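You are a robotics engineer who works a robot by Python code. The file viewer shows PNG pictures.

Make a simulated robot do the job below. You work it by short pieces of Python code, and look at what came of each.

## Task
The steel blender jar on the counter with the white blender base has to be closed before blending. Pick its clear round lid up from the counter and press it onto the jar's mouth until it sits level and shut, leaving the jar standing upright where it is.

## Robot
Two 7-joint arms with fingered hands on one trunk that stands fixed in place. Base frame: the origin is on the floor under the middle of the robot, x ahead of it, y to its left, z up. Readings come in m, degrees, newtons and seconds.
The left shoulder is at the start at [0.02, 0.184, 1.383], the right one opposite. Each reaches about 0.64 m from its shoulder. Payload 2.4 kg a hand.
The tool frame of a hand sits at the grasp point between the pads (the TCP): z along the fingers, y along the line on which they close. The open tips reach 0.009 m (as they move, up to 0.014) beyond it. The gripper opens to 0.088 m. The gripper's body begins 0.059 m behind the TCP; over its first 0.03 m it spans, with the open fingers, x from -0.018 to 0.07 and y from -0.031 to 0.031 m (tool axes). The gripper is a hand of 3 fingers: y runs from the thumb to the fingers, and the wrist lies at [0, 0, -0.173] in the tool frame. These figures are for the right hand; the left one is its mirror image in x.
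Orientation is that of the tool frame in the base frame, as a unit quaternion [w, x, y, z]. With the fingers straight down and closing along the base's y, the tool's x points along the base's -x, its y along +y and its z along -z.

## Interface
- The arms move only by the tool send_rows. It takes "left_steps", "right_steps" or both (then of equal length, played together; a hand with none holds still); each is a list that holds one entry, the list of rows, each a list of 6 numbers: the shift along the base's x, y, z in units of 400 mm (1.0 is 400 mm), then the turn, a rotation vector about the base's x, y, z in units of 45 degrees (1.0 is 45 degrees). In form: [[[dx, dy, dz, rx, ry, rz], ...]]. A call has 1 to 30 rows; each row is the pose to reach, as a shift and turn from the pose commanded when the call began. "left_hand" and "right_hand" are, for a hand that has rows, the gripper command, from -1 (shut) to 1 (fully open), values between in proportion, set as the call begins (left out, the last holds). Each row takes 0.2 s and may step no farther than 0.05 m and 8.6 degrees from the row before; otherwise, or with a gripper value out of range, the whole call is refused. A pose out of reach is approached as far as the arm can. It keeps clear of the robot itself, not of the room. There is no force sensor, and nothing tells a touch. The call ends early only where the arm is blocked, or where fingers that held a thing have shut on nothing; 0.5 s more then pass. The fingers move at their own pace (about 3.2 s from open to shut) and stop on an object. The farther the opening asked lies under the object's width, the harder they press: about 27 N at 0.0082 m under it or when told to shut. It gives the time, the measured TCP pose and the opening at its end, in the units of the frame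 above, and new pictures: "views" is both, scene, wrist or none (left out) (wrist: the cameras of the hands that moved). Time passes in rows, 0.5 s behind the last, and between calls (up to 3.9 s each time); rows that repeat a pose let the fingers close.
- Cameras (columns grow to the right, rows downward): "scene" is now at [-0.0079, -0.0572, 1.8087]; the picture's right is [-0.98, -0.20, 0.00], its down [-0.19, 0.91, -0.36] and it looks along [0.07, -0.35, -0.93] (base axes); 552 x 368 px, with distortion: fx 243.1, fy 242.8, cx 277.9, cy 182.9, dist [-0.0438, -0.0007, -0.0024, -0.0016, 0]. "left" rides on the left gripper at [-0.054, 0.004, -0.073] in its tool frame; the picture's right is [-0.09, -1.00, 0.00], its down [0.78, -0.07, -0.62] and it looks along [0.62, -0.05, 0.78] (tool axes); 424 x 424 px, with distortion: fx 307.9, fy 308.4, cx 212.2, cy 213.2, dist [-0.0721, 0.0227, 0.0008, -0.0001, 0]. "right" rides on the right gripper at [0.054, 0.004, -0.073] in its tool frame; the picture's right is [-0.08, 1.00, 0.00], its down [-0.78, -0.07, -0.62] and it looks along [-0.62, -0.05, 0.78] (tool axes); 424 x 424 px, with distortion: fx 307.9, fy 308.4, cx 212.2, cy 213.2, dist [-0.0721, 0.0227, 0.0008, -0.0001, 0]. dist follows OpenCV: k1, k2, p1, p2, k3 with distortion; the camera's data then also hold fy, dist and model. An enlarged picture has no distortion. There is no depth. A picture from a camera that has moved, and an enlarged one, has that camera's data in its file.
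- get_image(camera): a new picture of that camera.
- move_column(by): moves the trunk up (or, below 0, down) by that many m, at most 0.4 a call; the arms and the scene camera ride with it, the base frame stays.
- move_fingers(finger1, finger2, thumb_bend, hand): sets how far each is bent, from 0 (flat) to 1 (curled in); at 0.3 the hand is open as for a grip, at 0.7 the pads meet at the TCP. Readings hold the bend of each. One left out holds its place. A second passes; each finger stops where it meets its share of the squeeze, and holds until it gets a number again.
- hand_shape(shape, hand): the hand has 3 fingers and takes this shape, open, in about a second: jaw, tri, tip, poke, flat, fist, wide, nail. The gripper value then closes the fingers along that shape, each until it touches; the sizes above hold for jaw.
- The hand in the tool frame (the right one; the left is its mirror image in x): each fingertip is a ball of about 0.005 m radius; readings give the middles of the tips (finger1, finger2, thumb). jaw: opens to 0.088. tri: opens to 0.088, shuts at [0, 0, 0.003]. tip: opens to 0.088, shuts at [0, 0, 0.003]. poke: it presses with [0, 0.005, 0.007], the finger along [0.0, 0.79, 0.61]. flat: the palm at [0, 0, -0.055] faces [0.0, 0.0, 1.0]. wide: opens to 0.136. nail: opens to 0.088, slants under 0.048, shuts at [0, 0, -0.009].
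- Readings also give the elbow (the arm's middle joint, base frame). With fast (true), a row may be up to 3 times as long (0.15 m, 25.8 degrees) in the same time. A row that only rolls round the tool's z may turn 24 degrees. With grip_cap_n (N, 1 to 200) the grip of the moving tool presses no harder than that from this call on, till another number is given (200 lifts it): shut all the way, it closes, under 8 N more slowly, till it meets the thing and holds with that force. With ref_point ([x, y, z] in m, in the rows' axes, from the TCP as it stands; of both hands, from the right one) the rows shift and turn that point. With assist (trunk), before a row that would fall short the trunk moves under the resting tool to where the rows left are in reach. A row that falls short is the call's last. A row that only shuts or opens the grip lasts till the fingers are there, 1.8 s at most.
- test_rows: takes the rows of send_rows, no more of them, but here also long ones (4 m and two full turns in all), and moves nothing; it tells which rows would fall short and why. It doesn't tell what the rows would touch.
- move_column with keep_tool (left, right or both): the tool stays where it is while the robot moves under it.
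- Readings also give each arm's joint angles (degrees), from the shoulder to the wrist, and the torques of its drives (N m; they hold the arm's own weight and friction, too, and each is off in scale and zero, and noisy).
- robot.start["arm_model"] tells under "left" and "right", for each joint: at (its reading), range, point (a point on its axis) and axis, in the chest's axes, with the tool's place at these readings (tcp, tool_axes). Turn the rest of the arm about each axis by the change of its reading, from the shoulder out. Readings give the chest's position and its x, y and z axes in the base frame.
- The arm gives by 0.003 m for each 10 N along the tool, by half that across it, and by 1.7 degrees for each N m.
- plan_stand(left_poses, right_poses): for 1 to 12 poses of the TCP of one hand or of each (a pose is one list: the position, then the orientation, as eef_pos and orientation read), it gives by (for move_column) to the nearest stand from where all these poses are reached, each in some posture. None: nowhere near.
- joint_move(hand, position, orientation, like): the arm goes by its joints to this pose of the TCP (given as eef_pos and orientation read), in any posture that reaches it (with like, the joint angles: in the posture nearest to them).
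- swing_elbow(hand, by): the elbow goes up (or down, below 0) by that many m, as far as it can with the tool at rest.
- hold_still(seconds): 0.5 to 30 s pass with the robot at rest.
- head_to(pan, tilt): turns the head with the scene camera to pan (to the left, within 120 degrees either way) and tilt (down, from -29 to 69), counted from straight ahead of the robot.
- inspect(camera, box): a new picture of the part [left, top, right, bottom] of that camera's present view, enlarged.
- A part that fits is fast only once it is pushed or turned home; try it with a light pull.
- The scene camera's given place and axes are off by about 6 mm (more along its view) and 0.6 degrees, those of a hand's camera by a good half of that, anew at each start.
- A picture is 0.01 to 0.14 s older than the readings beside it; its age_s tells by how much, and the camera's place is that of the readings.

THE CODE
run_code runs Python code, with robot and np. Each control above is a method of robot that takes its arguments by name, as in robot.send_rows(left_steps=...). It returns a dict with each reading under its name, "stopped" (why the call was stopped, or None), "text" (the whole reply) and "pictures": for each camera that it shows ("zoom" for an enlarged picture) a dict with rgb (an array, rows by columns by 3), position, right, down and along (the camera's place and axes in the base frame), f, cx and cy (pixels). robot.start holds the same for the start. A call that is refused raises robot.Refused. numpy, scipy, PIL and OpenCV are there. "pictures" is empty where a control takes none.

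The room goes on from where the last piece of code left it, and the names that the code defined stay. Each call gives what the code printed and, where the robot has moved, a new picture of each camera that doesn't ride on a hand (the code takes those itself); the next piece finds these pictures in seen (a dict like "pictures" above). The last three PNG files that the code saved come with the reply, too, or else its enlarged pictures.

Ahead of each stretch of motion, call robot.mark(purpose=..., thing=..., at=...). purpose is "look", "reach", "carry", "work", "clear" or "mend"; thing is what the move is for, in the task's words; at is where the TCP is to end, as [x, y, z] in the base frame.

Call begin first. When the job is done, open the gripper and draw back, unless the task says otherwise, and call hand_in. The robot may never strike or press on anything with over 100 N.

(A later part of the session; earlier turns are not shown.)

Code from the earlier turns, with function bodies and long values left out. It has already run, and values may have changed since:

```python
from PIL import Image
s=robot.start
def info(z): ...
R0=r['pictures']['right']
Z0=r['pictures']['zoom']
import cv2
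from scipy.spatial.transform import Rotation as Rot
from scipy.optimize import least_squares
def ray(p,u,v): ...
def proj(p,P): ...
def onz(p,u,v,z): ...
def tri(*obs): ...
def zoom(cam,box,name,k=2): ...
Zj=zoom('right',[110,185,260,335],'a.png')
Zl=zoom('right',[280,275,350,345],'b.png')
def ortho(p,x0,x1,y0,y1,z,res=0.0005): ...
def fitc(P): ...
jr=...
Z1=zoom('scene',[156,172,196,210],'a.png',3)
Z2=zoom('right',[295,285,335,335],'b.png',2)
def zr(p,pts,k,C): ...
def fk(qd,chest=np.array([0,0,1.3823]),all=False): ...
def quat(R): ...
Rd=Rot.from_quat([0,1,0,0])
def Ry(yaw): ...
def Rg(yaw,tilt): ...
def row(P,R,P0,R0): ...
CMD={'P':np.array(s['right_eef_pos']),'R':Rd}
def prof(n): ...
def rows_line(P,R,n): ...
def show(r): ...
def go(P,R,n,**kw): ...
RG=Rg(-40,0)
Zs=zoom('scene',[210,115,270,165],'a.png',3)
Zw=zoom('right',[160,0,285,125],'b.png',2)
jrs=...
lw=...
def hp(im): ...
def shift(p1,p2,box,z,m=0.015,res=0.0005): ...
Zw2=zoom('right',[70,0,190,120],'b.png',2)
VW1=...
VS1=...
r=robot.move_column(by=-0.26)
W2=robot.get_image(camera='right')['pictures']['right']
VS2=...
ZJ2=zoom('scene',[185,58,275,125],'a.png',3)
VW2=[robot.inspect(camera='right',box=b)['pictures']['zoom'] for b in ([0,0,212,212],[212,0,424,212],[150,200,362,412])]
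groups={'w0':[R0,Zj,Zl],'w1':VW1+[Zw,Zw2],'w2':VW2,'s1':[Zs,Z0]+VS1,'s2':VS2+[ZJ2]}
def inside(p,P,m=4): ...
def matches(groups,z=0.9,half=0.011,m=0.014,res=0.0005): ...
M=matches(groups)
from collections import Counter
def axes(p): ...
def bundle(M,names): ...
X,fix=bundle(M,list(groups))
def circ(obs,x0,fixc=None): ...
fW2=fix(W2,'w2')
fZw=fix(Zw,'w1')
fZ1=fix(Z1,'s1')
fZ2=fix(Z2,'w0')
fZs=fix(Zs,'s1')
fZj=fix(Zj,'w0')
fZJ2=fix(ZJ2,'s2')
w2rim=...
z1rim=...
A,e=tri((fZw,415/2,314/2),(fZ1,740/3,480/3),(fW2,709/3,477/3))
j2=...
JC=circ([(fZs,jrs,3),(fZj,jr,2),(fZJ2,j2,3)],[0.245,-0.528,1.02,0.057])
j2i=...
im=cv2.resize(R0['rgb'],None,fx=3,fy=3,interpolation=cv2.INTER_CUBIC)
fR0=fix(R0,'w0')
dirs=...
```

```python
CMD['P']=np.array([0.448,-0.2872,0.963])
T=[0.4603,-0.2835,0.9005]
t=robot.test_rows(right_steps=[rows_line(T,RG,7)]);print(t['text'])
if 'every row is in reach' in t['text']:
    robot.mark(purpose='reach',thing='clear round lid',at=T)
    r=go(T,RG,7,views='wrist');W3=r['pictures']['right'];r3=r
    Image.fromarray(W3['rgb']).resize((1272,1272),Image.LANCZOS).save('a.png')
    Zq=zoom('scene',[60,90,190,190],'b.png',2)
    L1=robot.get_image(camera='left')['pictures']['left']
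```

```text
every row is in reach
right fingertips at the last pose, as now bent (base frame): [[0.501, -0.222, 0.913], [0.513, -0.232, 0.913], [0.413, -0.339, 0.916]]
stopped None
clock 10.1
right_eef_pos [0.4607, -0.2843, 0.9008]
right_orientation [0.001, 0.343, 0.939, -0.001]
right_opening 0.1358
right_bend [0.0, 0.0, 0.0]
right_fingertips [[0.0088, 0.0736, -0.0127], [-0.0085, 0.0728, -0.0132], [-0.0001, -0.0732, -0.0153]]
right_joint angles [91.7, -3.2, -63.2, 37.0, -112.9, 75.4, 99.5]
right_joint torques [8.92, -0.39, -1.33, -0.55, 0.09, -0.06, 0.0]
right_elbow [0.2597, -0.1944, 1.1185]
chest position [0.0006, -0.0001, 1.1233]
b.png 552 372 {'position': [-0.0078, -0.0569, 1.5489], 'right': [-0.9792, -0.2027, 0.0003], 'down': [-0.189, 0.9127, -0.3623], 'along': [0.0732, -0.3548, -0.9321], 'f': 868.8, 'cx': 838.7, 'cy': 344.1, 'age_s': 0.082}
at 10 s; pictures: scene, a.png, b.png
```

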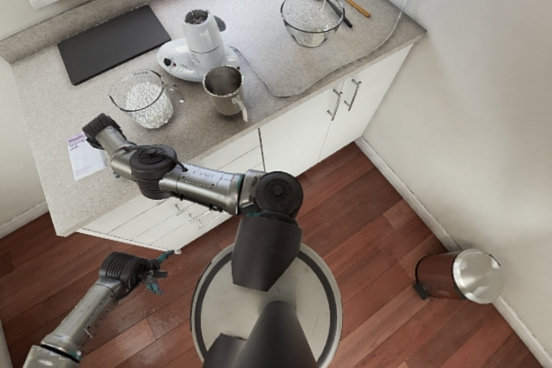

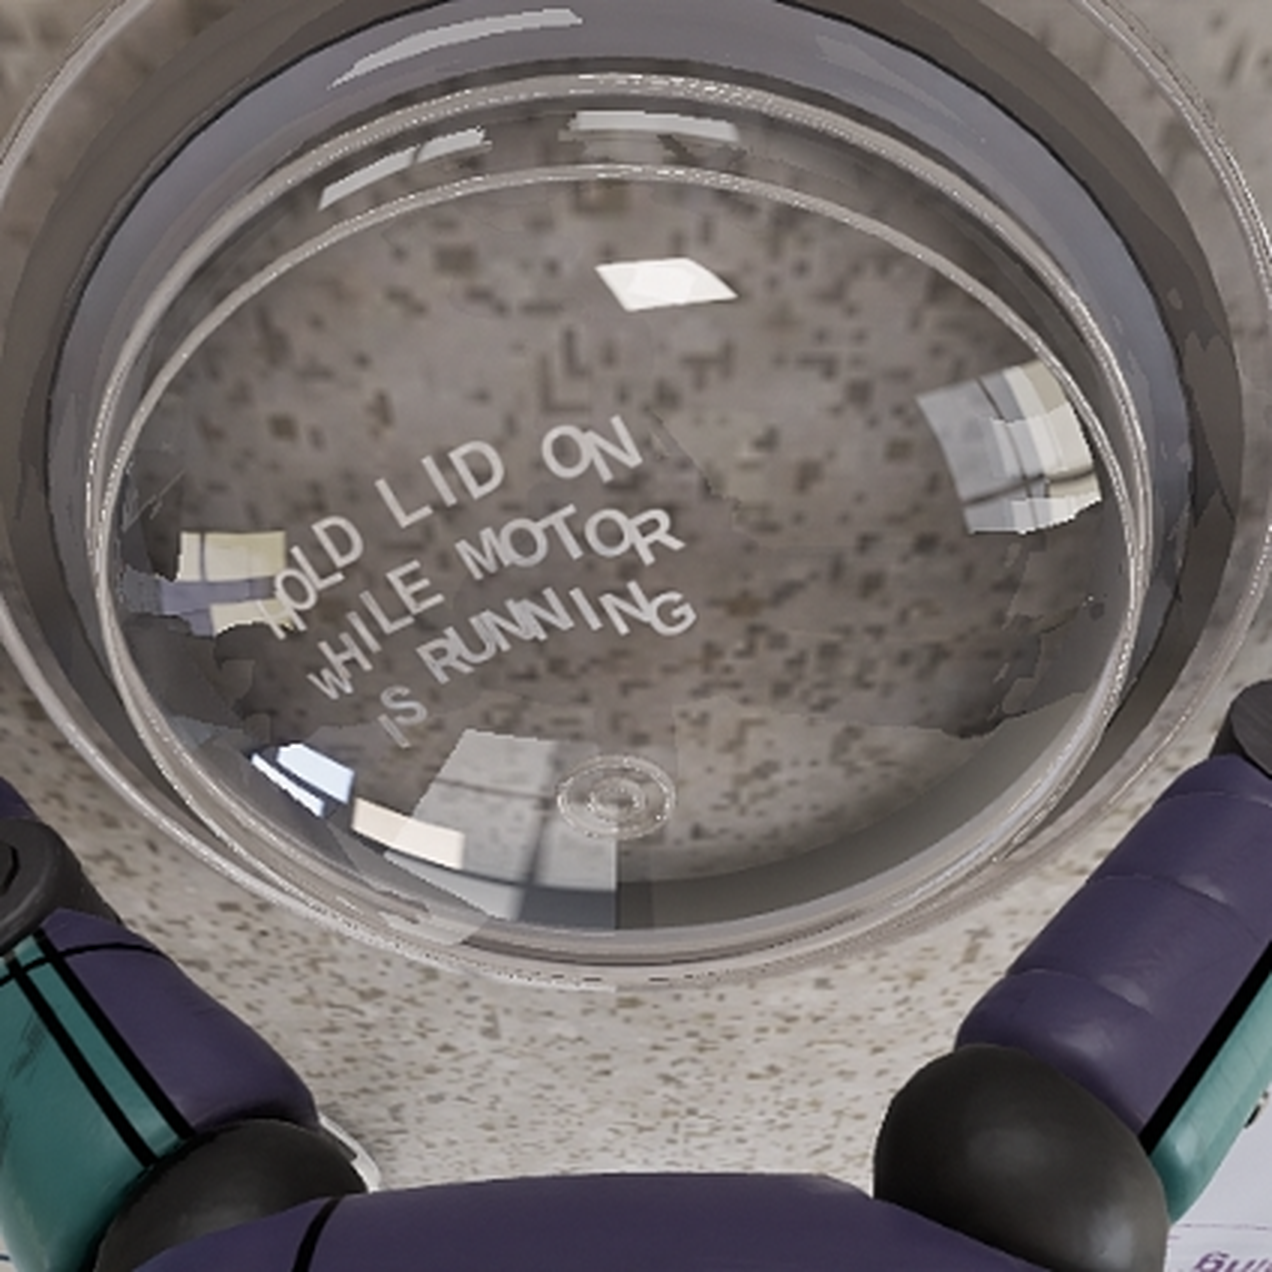

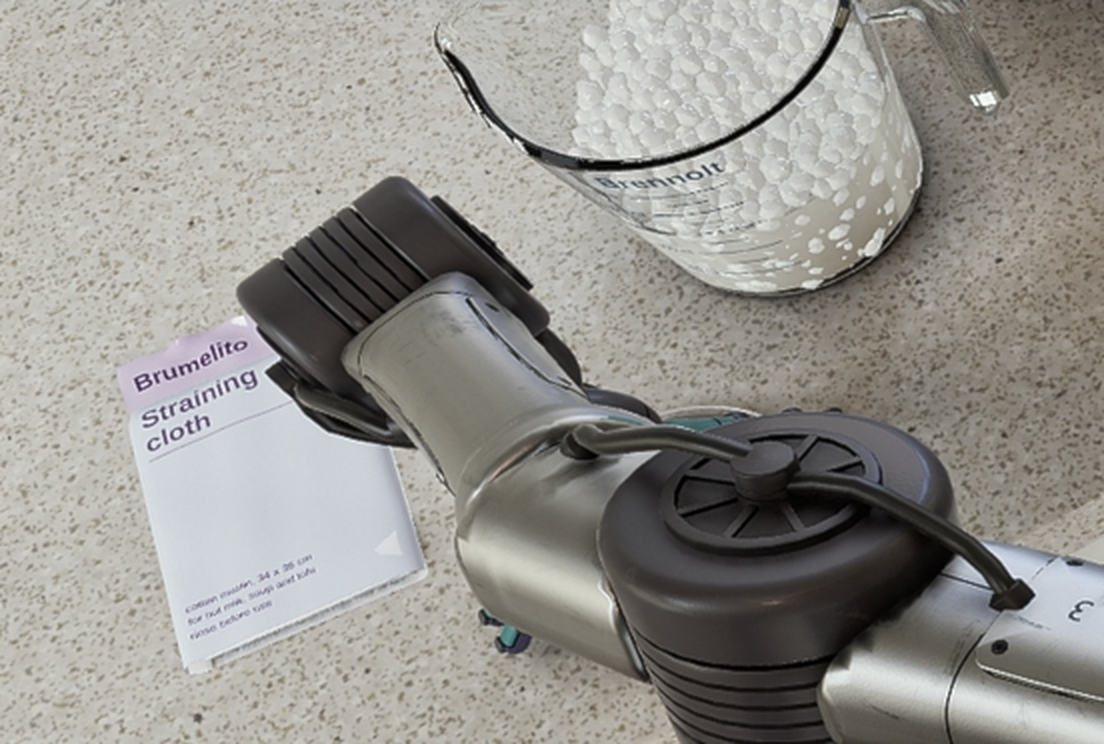

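```python
def fixm(p,kind='w'):
    e=X[1:7] if kind=='w' else X[7:13];A=axes(p);R=Rot.from_rotvec(A@e[3:]).as_matrix();q=dict(p);q['position']=p['position']+A@e[:3]
    for k in('right','down','along'): q[k]=R@p[k]
    return q
fW3=fixm(W3)
print(circ([(fW3,[(620,172),(450,190),(300,255),(180,360),(115,480),(780,195),(930,265),(1050,370),(1125,500)],3)],[0.46,-0.284,0.915,0.042]), onz(fW3,616/3-.33,797/3-.33,0.9251))
r=robot.send_rows(right_steps=[[[0,0,0,0,0,0]]],right_hand=-1,grip_cap_n=14,views='wrist');show(r);r4=r
W4=r['pictures']['right'];Image.fromarray(W4['rgb']).resize((1272,1272),Image.LANCZOS).save('a.png')
print(r['text'][-300:])
```

```text
(array([ 0.4224, -0.2454,  0.974 ,  0.    ]), 0.0) [ 0.4598 -0.2851  0.9251]
stopped None
clock 11.3
right_eef_pos [0.4608, -0.2833, 0.8998]
right_orientation [0.003, 0.341, 0.94, -0.001]
right_opening 0.1261
right_bend [0.1, 0.1, 0.0]
right_fingertips [[0.0078, 0.0633, -0.0046], [-0.008, 0.0633, -0.0044], [0.0006, -0.0678, -0.0105]]
right_joint angles [91.7, -3.2, -63.2, 36.7, -113.0, 75.5, 99.7]
right_joint torques [7.17, 0.58, -1.6, -0.66, -0.1, 0.09, 0.07]
right_elbow [0.2597, -0.1944, 1.1185]
chest position [0.0006, -0.0001, 1.1233]
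9, 0.07]
right_elbow: [0.2597, -0.1944, 1.1185]
right joints allow a turn about the tool's z of: [70.0, -280.0]
trunk travel left (down, up): [-0.336, 0.494]
chest position: [0.0006, -0.0001, 1.1233]
chest axes: [[1.0, 0.0, -0.0002], [0.0, 1.0, 0.0], [0.0002, 0.0, 1.0]]
head pan, tilt: [-78.3, 68.8]
at 11 s; pictures: scene, a.png
```

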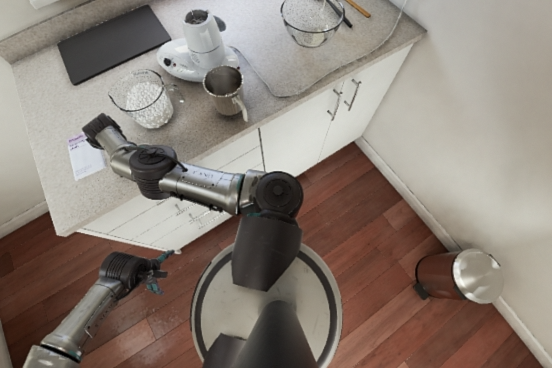

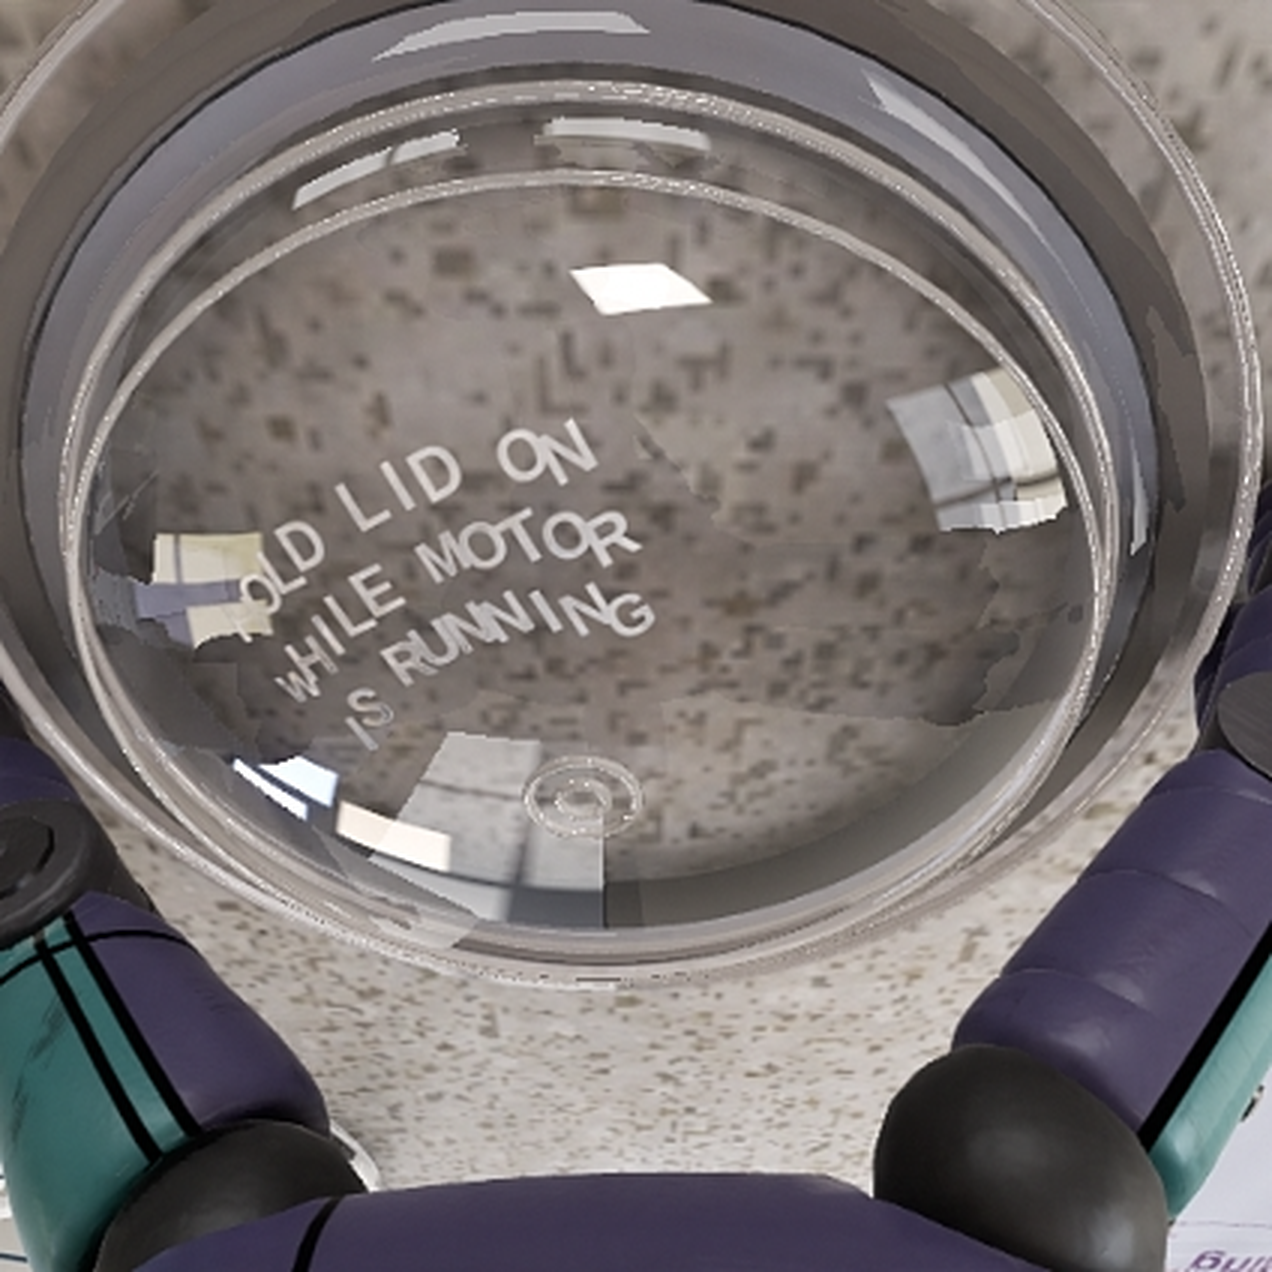

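```python
robot.mark(purpose='carry',thing='clear round lid',at=[0.248,-0.523,1.02])
r=go([0.459,-0.2835,0.9165],RG,4,views='wrist');r5=r
W5=r['pictures']['right'];Image.fromarray(W5['rgb']).resize((1272,1272),Image.LANCZOS).save('a.png')
```

```text
stopped stopped in row 4 (right hand): the held thing left the tool; the commanded pose is now the measured one
clock 12.5
right_eef_pos [0.4599, -0.2838, 0.9163]
right_orientation [0.003, 0.341, 0.94, -0.001]
right_opening 0.107
right_bend [0.22, 0.22, 0.02]
right_fingertips [[0.0076, 0.056, -0.0006], [-0.0086, 0.0547, 0.0], [-0.0001, -0.0608, -0.004]]
right_joint angles [94.0, -4.1, -63.7, 39.0, -113.3, 76.9, 98.6]
right_joint torques [7.94, 0.36, -1.6, -0.88, 0.02, 0.02, 0.04]
right_elbow [0.2603, -0.1911, 1.1298]
chest position [0.0007, -0.0002, 1.1233]
at 13 s; pictures: scene, a.png
```

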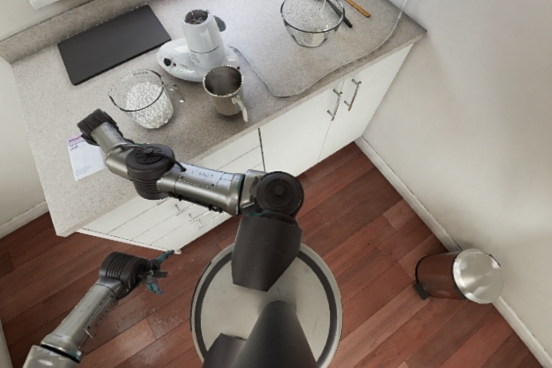

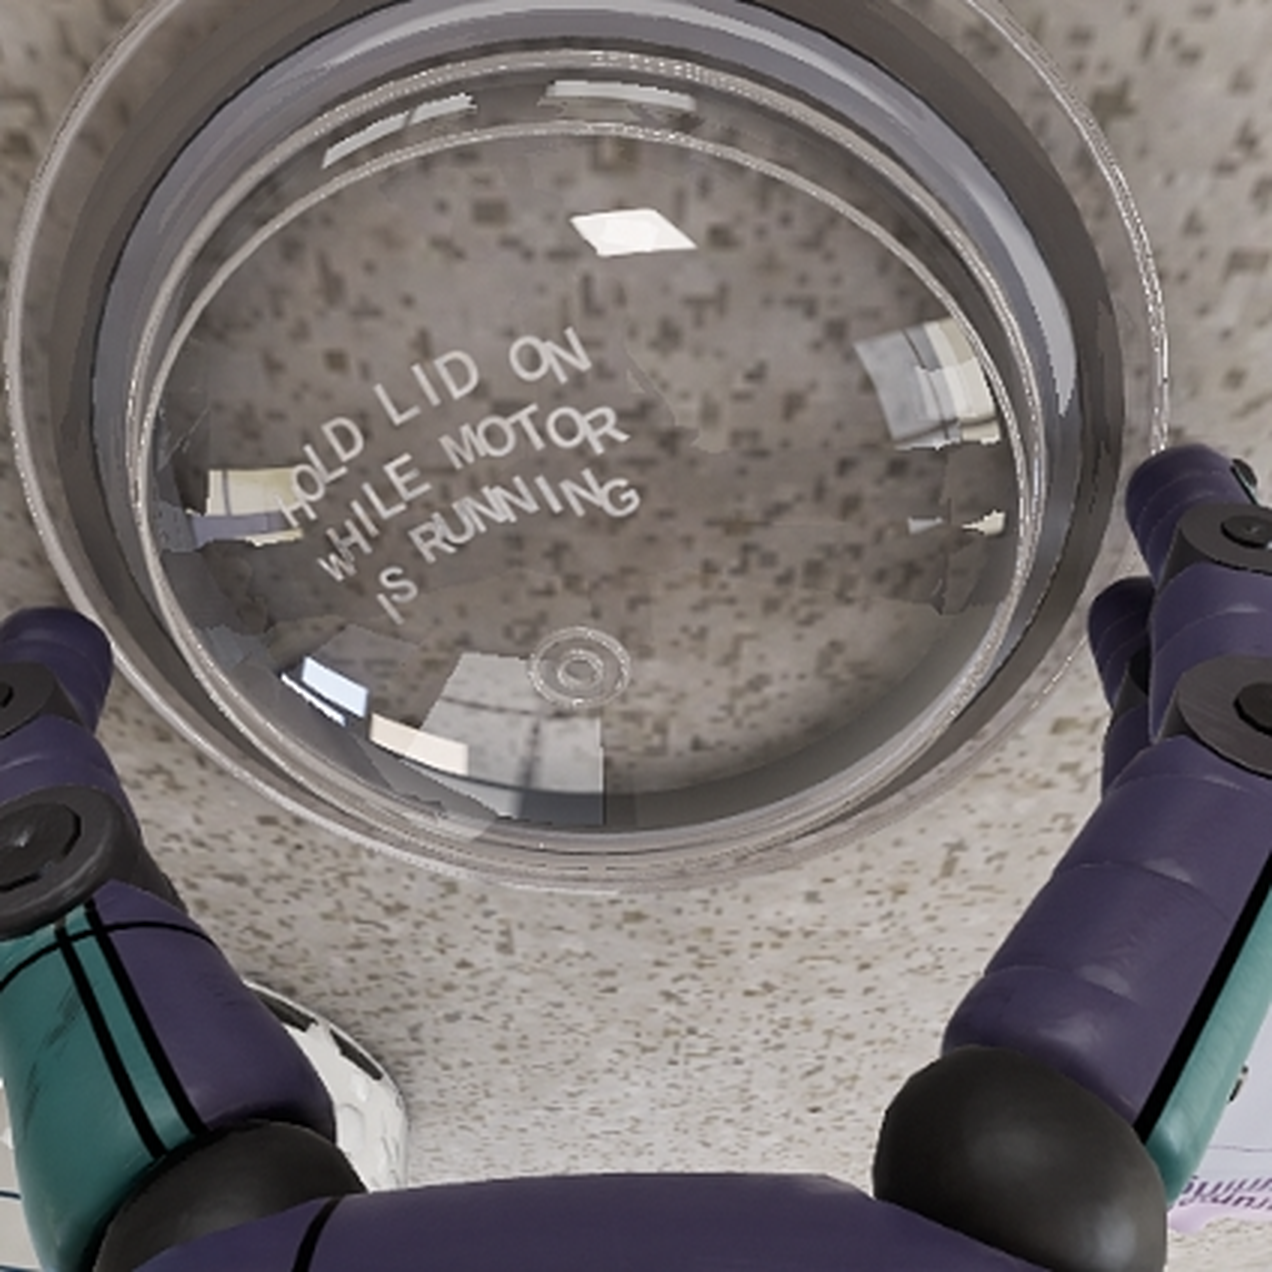

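```python
r=robot.get_image(camera='right');print(r['text']);W6=r['pictures']['right']
Image.fromarray(W6['rgb']).resize((1272,1272),Image.LANCZOS).save('a.png')
def RR(r): w,x,y,z=r['right_orientation'];return Rot.from_quat([x,y,z,w])
def intool(p,r):
    R=RR(r).inv();q=dict(p);q['position']=R.apply(p['position']-np.array(r['right_eef_pos']))
    for k in('right','down','along'): q[k]=R.apply(p[k])
    return q
def onx(p,u,v,x):
    o,d=ray(p,u,v);return o+d*(x-o[0])/d[0]
for p,rr in ((R0,s),(W3,r3),(W4,r4),(W5,r5)): print(intool(p,rr)['position'])
t0=intool(fixm(W5),r5)
print('jaw  f DIP,PIP',onx(t0,1162/3,510/3,0.015),onx(t0,1190/3,680/3,0.016),'th',onx(t0,110/3,650/3,0.007),onx(t0,100/3,810/3,0.008))
print('W5  f DIP,PIP',onx(t0,1245/3,528/3,0.015),onx(t0,1275/3,708/3,0.016),'th',onx(t0,-15/3,695/3,0.007),onx(t0,25/3,845/3,0.008))
print('lid apex',onz(fixm(W5),579/3-.33,667/3-.33,0.9251))
im=cv2.resize(W5['rgb'],None,fx=3,fy=3,interpolation=cv2.INTER_CUBIC)
for t in r5['right_fingertips']:
    uv=(proj(t0,np.array(t)+dirs)*3+1).astype(np.int32);cv2.polylines(im,[cv2.convexHull(uv)],True,(255,255,0),1)
Image.fromarray(im).save('b.png')
```

```text
taken
[ 0.0532  0.0046 -0.0739]
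[ 0.0542  0.0045 -0.0725]
[ 0.0529  0.0049 -0.0744]
[ 0.0533  0.0049 -0.0737]
jaw  f DIP,PIP [ 0.015   0.0423 -0.0139] [ 0.016   0.0347 -0.0342] th [ 0.007  -0.0459 -0.012 ] [ 0.008  -0.0366 -0.0321]
W5  f DIP,PIP [ 0.015   0.0471 -0.0171] [ 0.016   0.0383 -0.037 ] th [ 0.007  -0.055  -0.0172] [ 0.008  -0.0408 -0.035 ]
lid apex [ 0.4574 -0.2881  0.9251]
at 13 s; pictures: a.png, b.png
```

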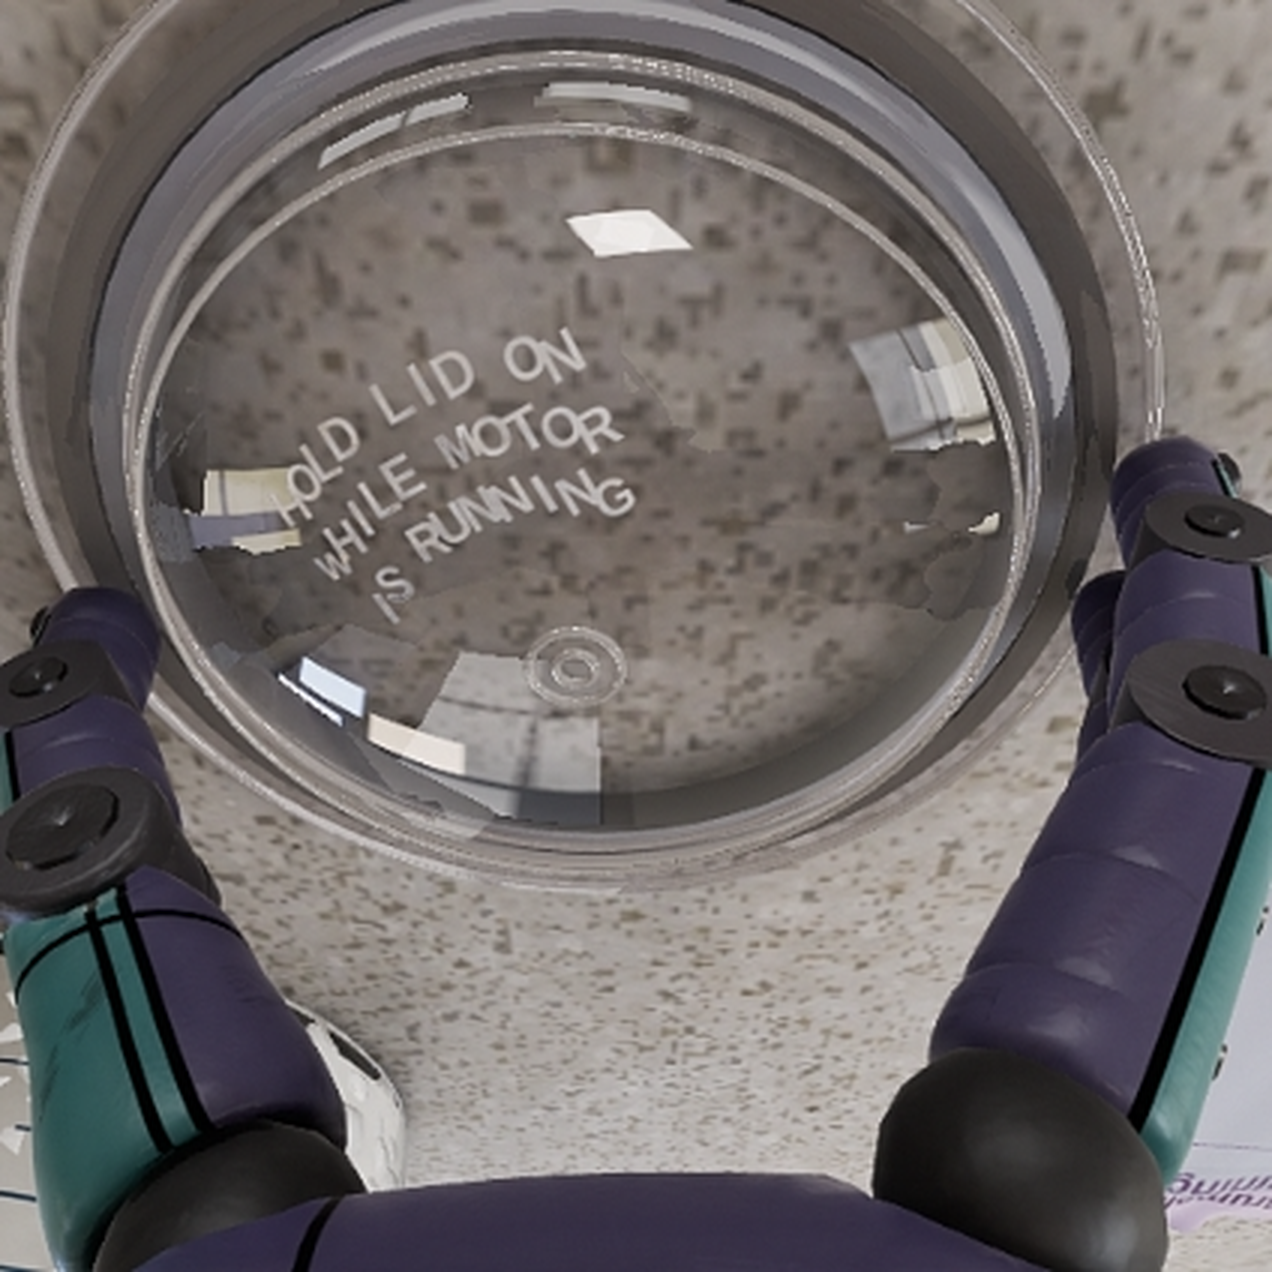

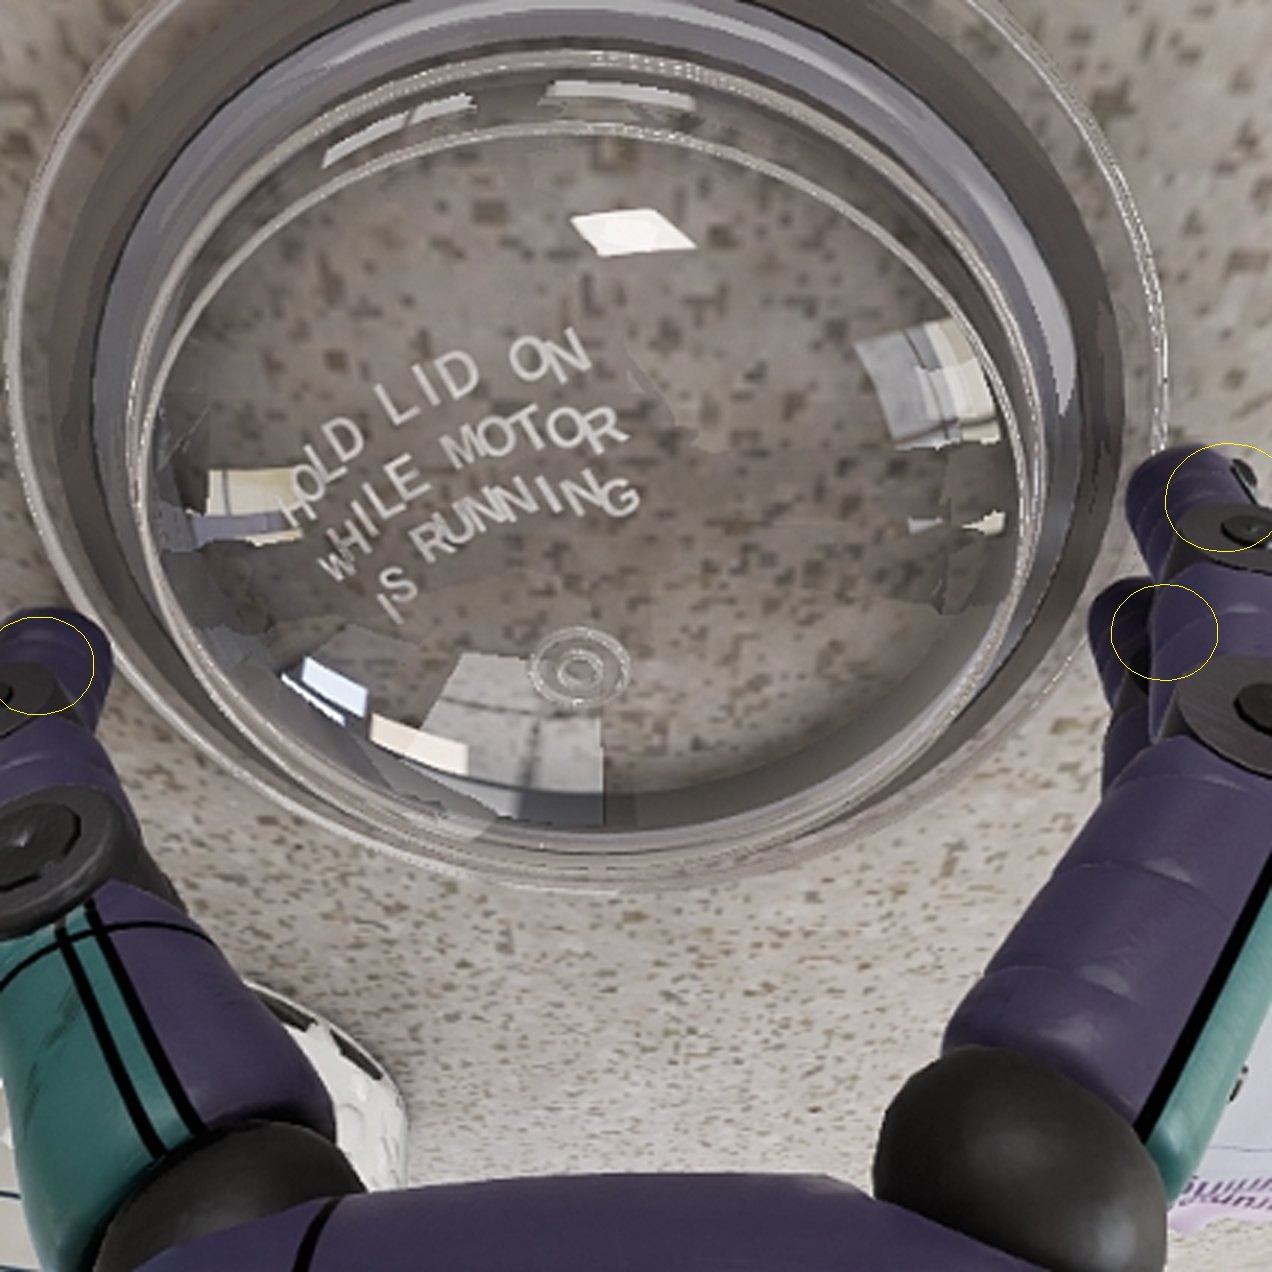

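```python
t=robot.test_rows(right_steps=[[[0,0,0,0,0,0]]]);print(t['text']);print(t.keys());print({k:v for k,v in r.items() if k!='pictures'})
Za=zoom('right',[0,160,110,270],'a.png',2)
Zb=zoom('right',[314,125,424,235],'b.png',2)
Zc=zoom('scene',[105,140,175,190],'c.png',2)
```

```text
every row is in reach
right fingertips at the last pose, as now bent (base frame): [[0.487, -0.238, 0.914], [0.499, -0.249, 0.914], [0.425, -0.325, 0.916]]
dict_keys(['stopped', 'text', 'every row is in reach', 'right fingertips at the last pose, as now bent (base frame)', 'pictures'])
{'stopped': None, 'text': 'taken', 'taken': ''}
a.png 424 424 {'position': [0.422, -0.2452, 0.9902], 'right': [0.7034, 0.7108, 0.0015], 'down': [0.5543, -0.5498, 0.6249], 'along': [0.4451, -0.4387, -0.7806], 'f': 1122.5, 'cx': 799.3, 'cy': 205.6, 'age_s': 0.084}
b.png 424 424 {'position': [0.422, -0.2452, 0.9902], 'right': [0.7034, 0.7108, 0.0015], 'down': [0.5543, -0.5498, 0.6249], 'along': [0.4451, -0.4387, -0.7806], 'f': 1115.9, 'cx': -372.1, 'cy': 337.3, 'age_s': 0.084}
c.png 552 372 {'position': [-0.0078, -0.0567, 1.5489], 'right': [-0.9792, -0.2028, 0.0003], 'down': [-0.1891, 0.9126, -0.3624], 'along': [0.0732, -0.3549, -0.932], 'f': 1770.3, 'cx': 1295.5, 'cy': 316.9, 'age_s': 0.104}
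at 13 s; pictures: scene, a.png, b.png, c.png
```

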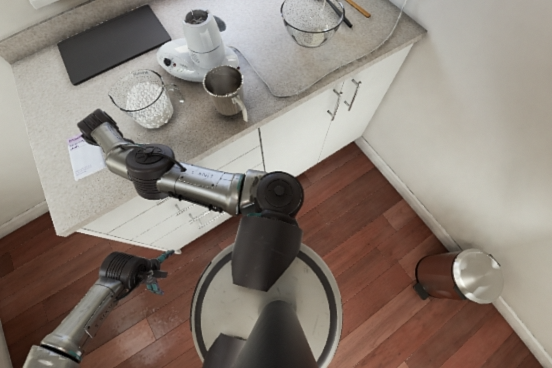

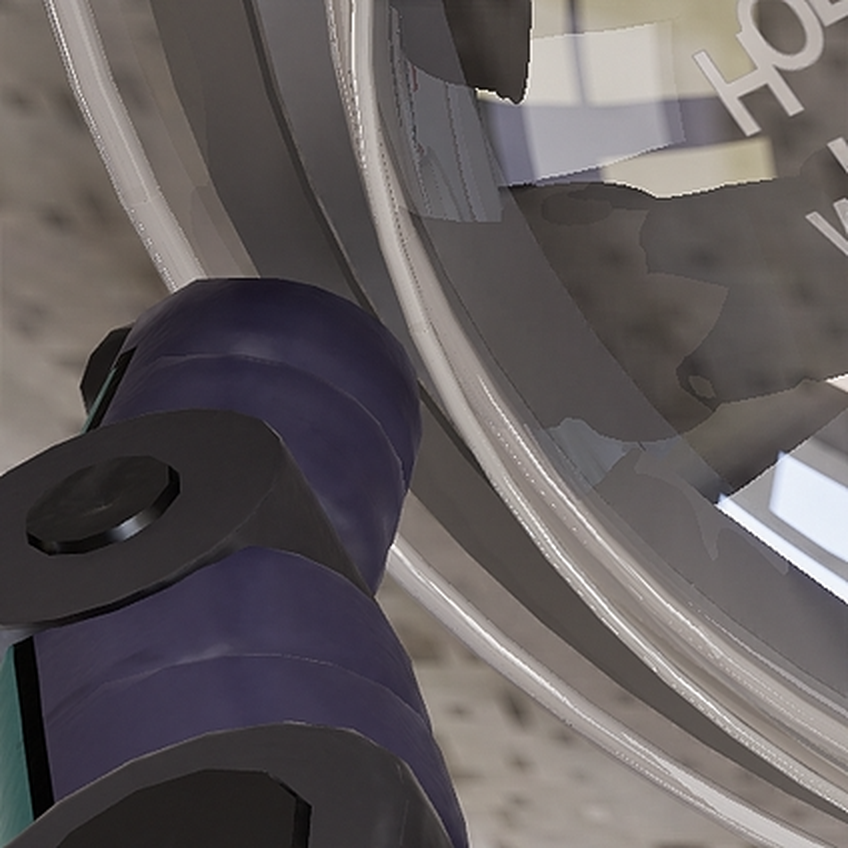

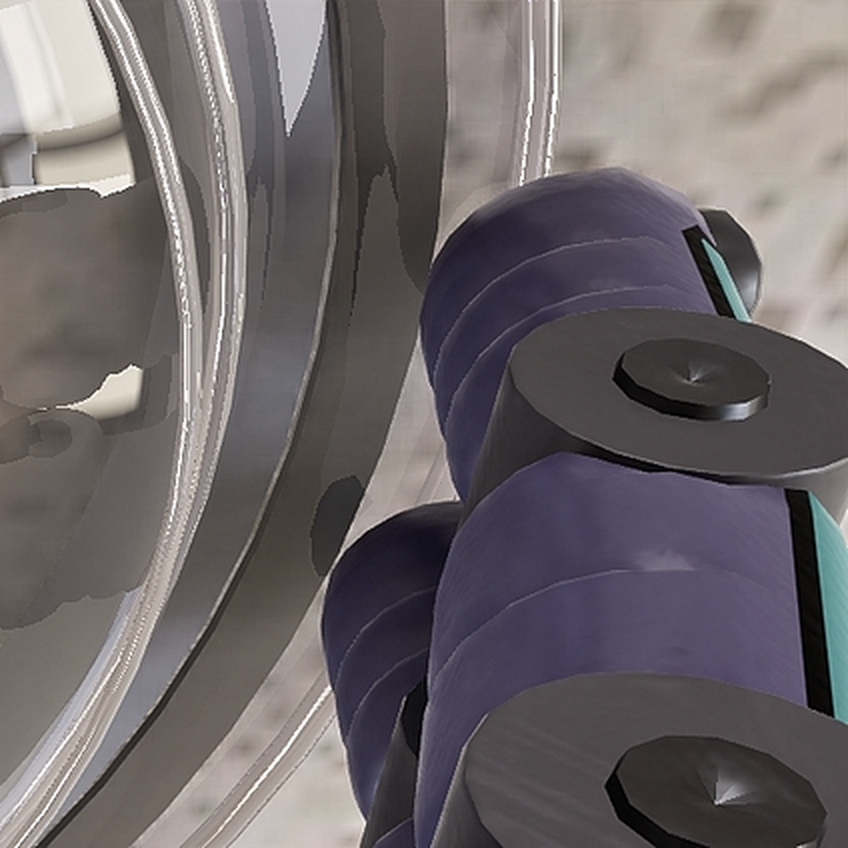

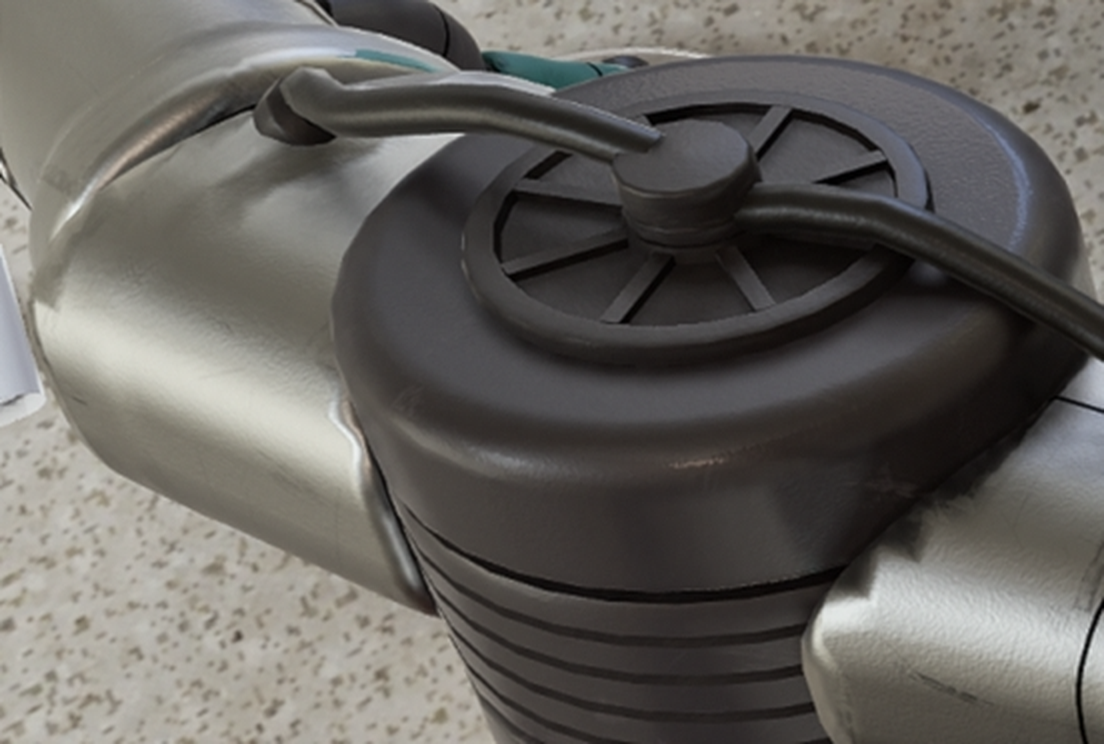

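```python
ky_=np.array([np.sin(np.radians(40)),np.cos(np.radians(40)),0]);kx_=np.array([ky_[1],-ky_[0],0])
CMD['P']=np.array(r5['right_eef_pos']);CMD['R']=RG
RG2=Rot.from_rotvec(kx_*np.radians(1.5))*RG
T=CMD['P']-0.002*ky_+0.0005*kx_+[0,0,0.0008]
robot.mark(purpose='mend',thing='clear round lid',at=[float(x) for x in T])
rows=rows_line(T,RG2,2);rows+=rows[-1:]*2
r=robot.send_rows(right_steps=[rows],right_hand=-1,grip_cap_n=9,views='wrist');CMD['P']=T;CMD['R']=RG2;show(r);r7=r
def tips(r): return np.array(r['right_eef_pos'])+RR(r).apply(r['right_fingertips'])
print(tips(r))
W7=r['pictures']['right'];Image.fromarray(W7['rgb']).resize((1272,1272),Image.LANCZOS).save('a.png')
```

```text
stopped None
clock 14.2
right_eef_pos [0.4589, -0.2863, 0.9188]
right_orientation [0.008, 0.341, 0.94, 0.009]
right_opening 0.0787
right_bend [0.37, 0.38, 0.31]
right_fingertips [[0.0083, 0.041, 0.0031], [-0.0081, 0.0413, 0.0025], [-0.0002, -0.0526, 0.0013]]
right_joint angles [95.2, -4.8, -63.0, 42.6, -112.3, 75.7, 95.9]
right_joint torques [7.07, -0.01, -1.21, -0.23, 0.09, 0.11, 0.04]
right_elbow [0.2616, -0.1893, 1.1305]
chest position [0.0003, 0.0, 1.1233]
[[ 0.4789 -0.2495  0.9165]
 [ 0.4916 -0.2598  0.9173]
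 [ 0.4254 -0.3268  0.9163]]
at 14 s; pictures: scene, a.png
```

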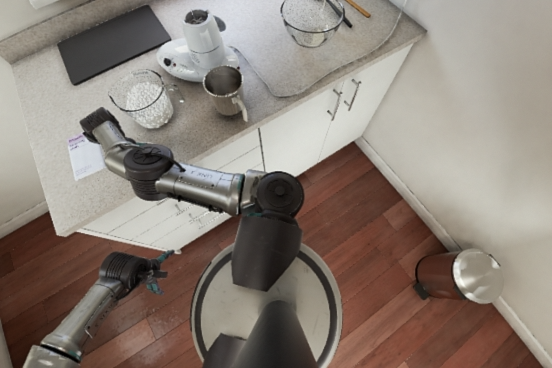

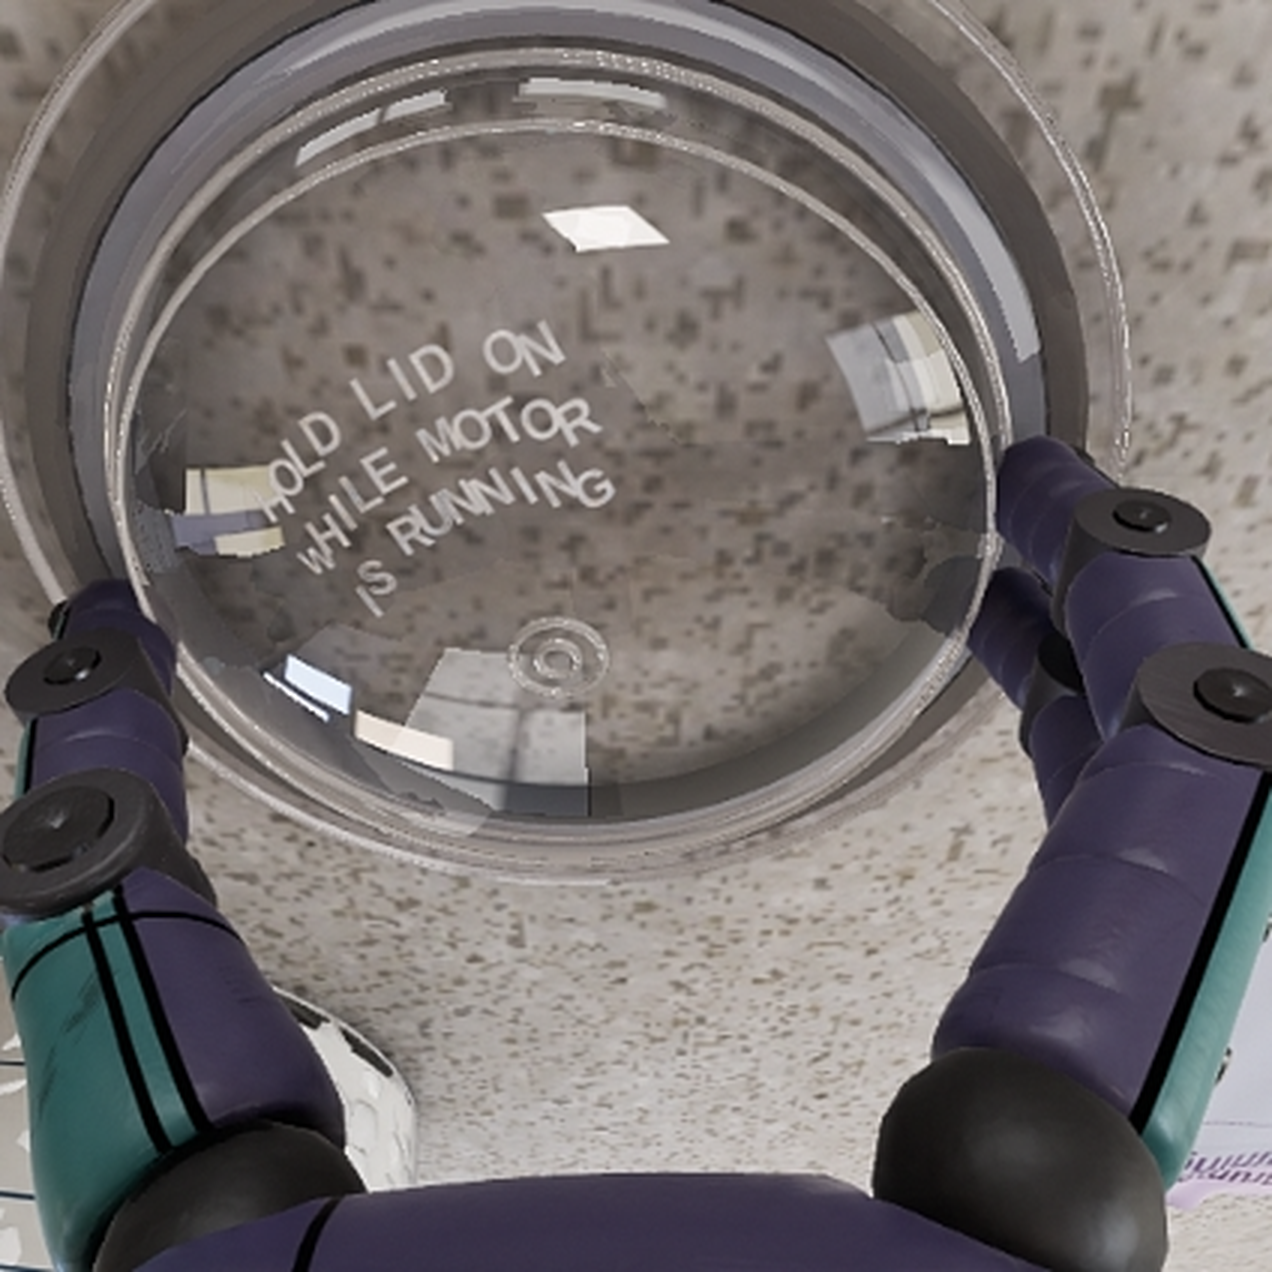

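```python
print(robot.test_rows(right_steps=[[[0,0,0,0,0,0]]])['text'])
robot.mark(purpose='carry',thing='clear round lid',at=[0.248,-0.523,1.035])
r=go(CMD['P']+[0,0,0.012],RG2,4,views='wrist');r8=r;print(tips(r))
W8=r['pictures']['right'];Image.fromarray(W8['rgb']).resize((1272,1272),Image.LANCZOS).save('a.png')
```

```text
every row is in reach
right fingertips at the last pose, as now bent (base frame): [[0.479, -0.249, 0.915], [0.491, -0.259, 0.915], [0.425, -0.326, 0.915]]
stopped None
clock 15.5
right_eef_pos [0.459, -0.286, 0.9289]
right_orientation [0.008, 0.342, 0.94, 0.009]
right_opening 0.0764
right_bend [0.38, 0.38, 0.33]
right_fingertips [[0.0083, 0.041, 0.0031], [-0.0077, 0.0403, 0.0041], [-0.0001, -0.0512, 0.001]]
right_joint angles [96.5, -4.9, -63.5, 42.7, -112.7, 77.1, 96.0]
right_joint torques [8.85, -0.52, -1.73, -0.69, 0.03, 0.0, 0.02]
right_elbow [0.2598, -0.1854, 1.1369]
chest position [0.0007, -0.0002, 1.1233]
[[ 0.479  -0.2492  0.9266]
 [ 0.4909 -0.26    0.9258]
 [ 0.4262 -0.3253  0.9268]]
at 16 s; pictures: scene, a.png
```

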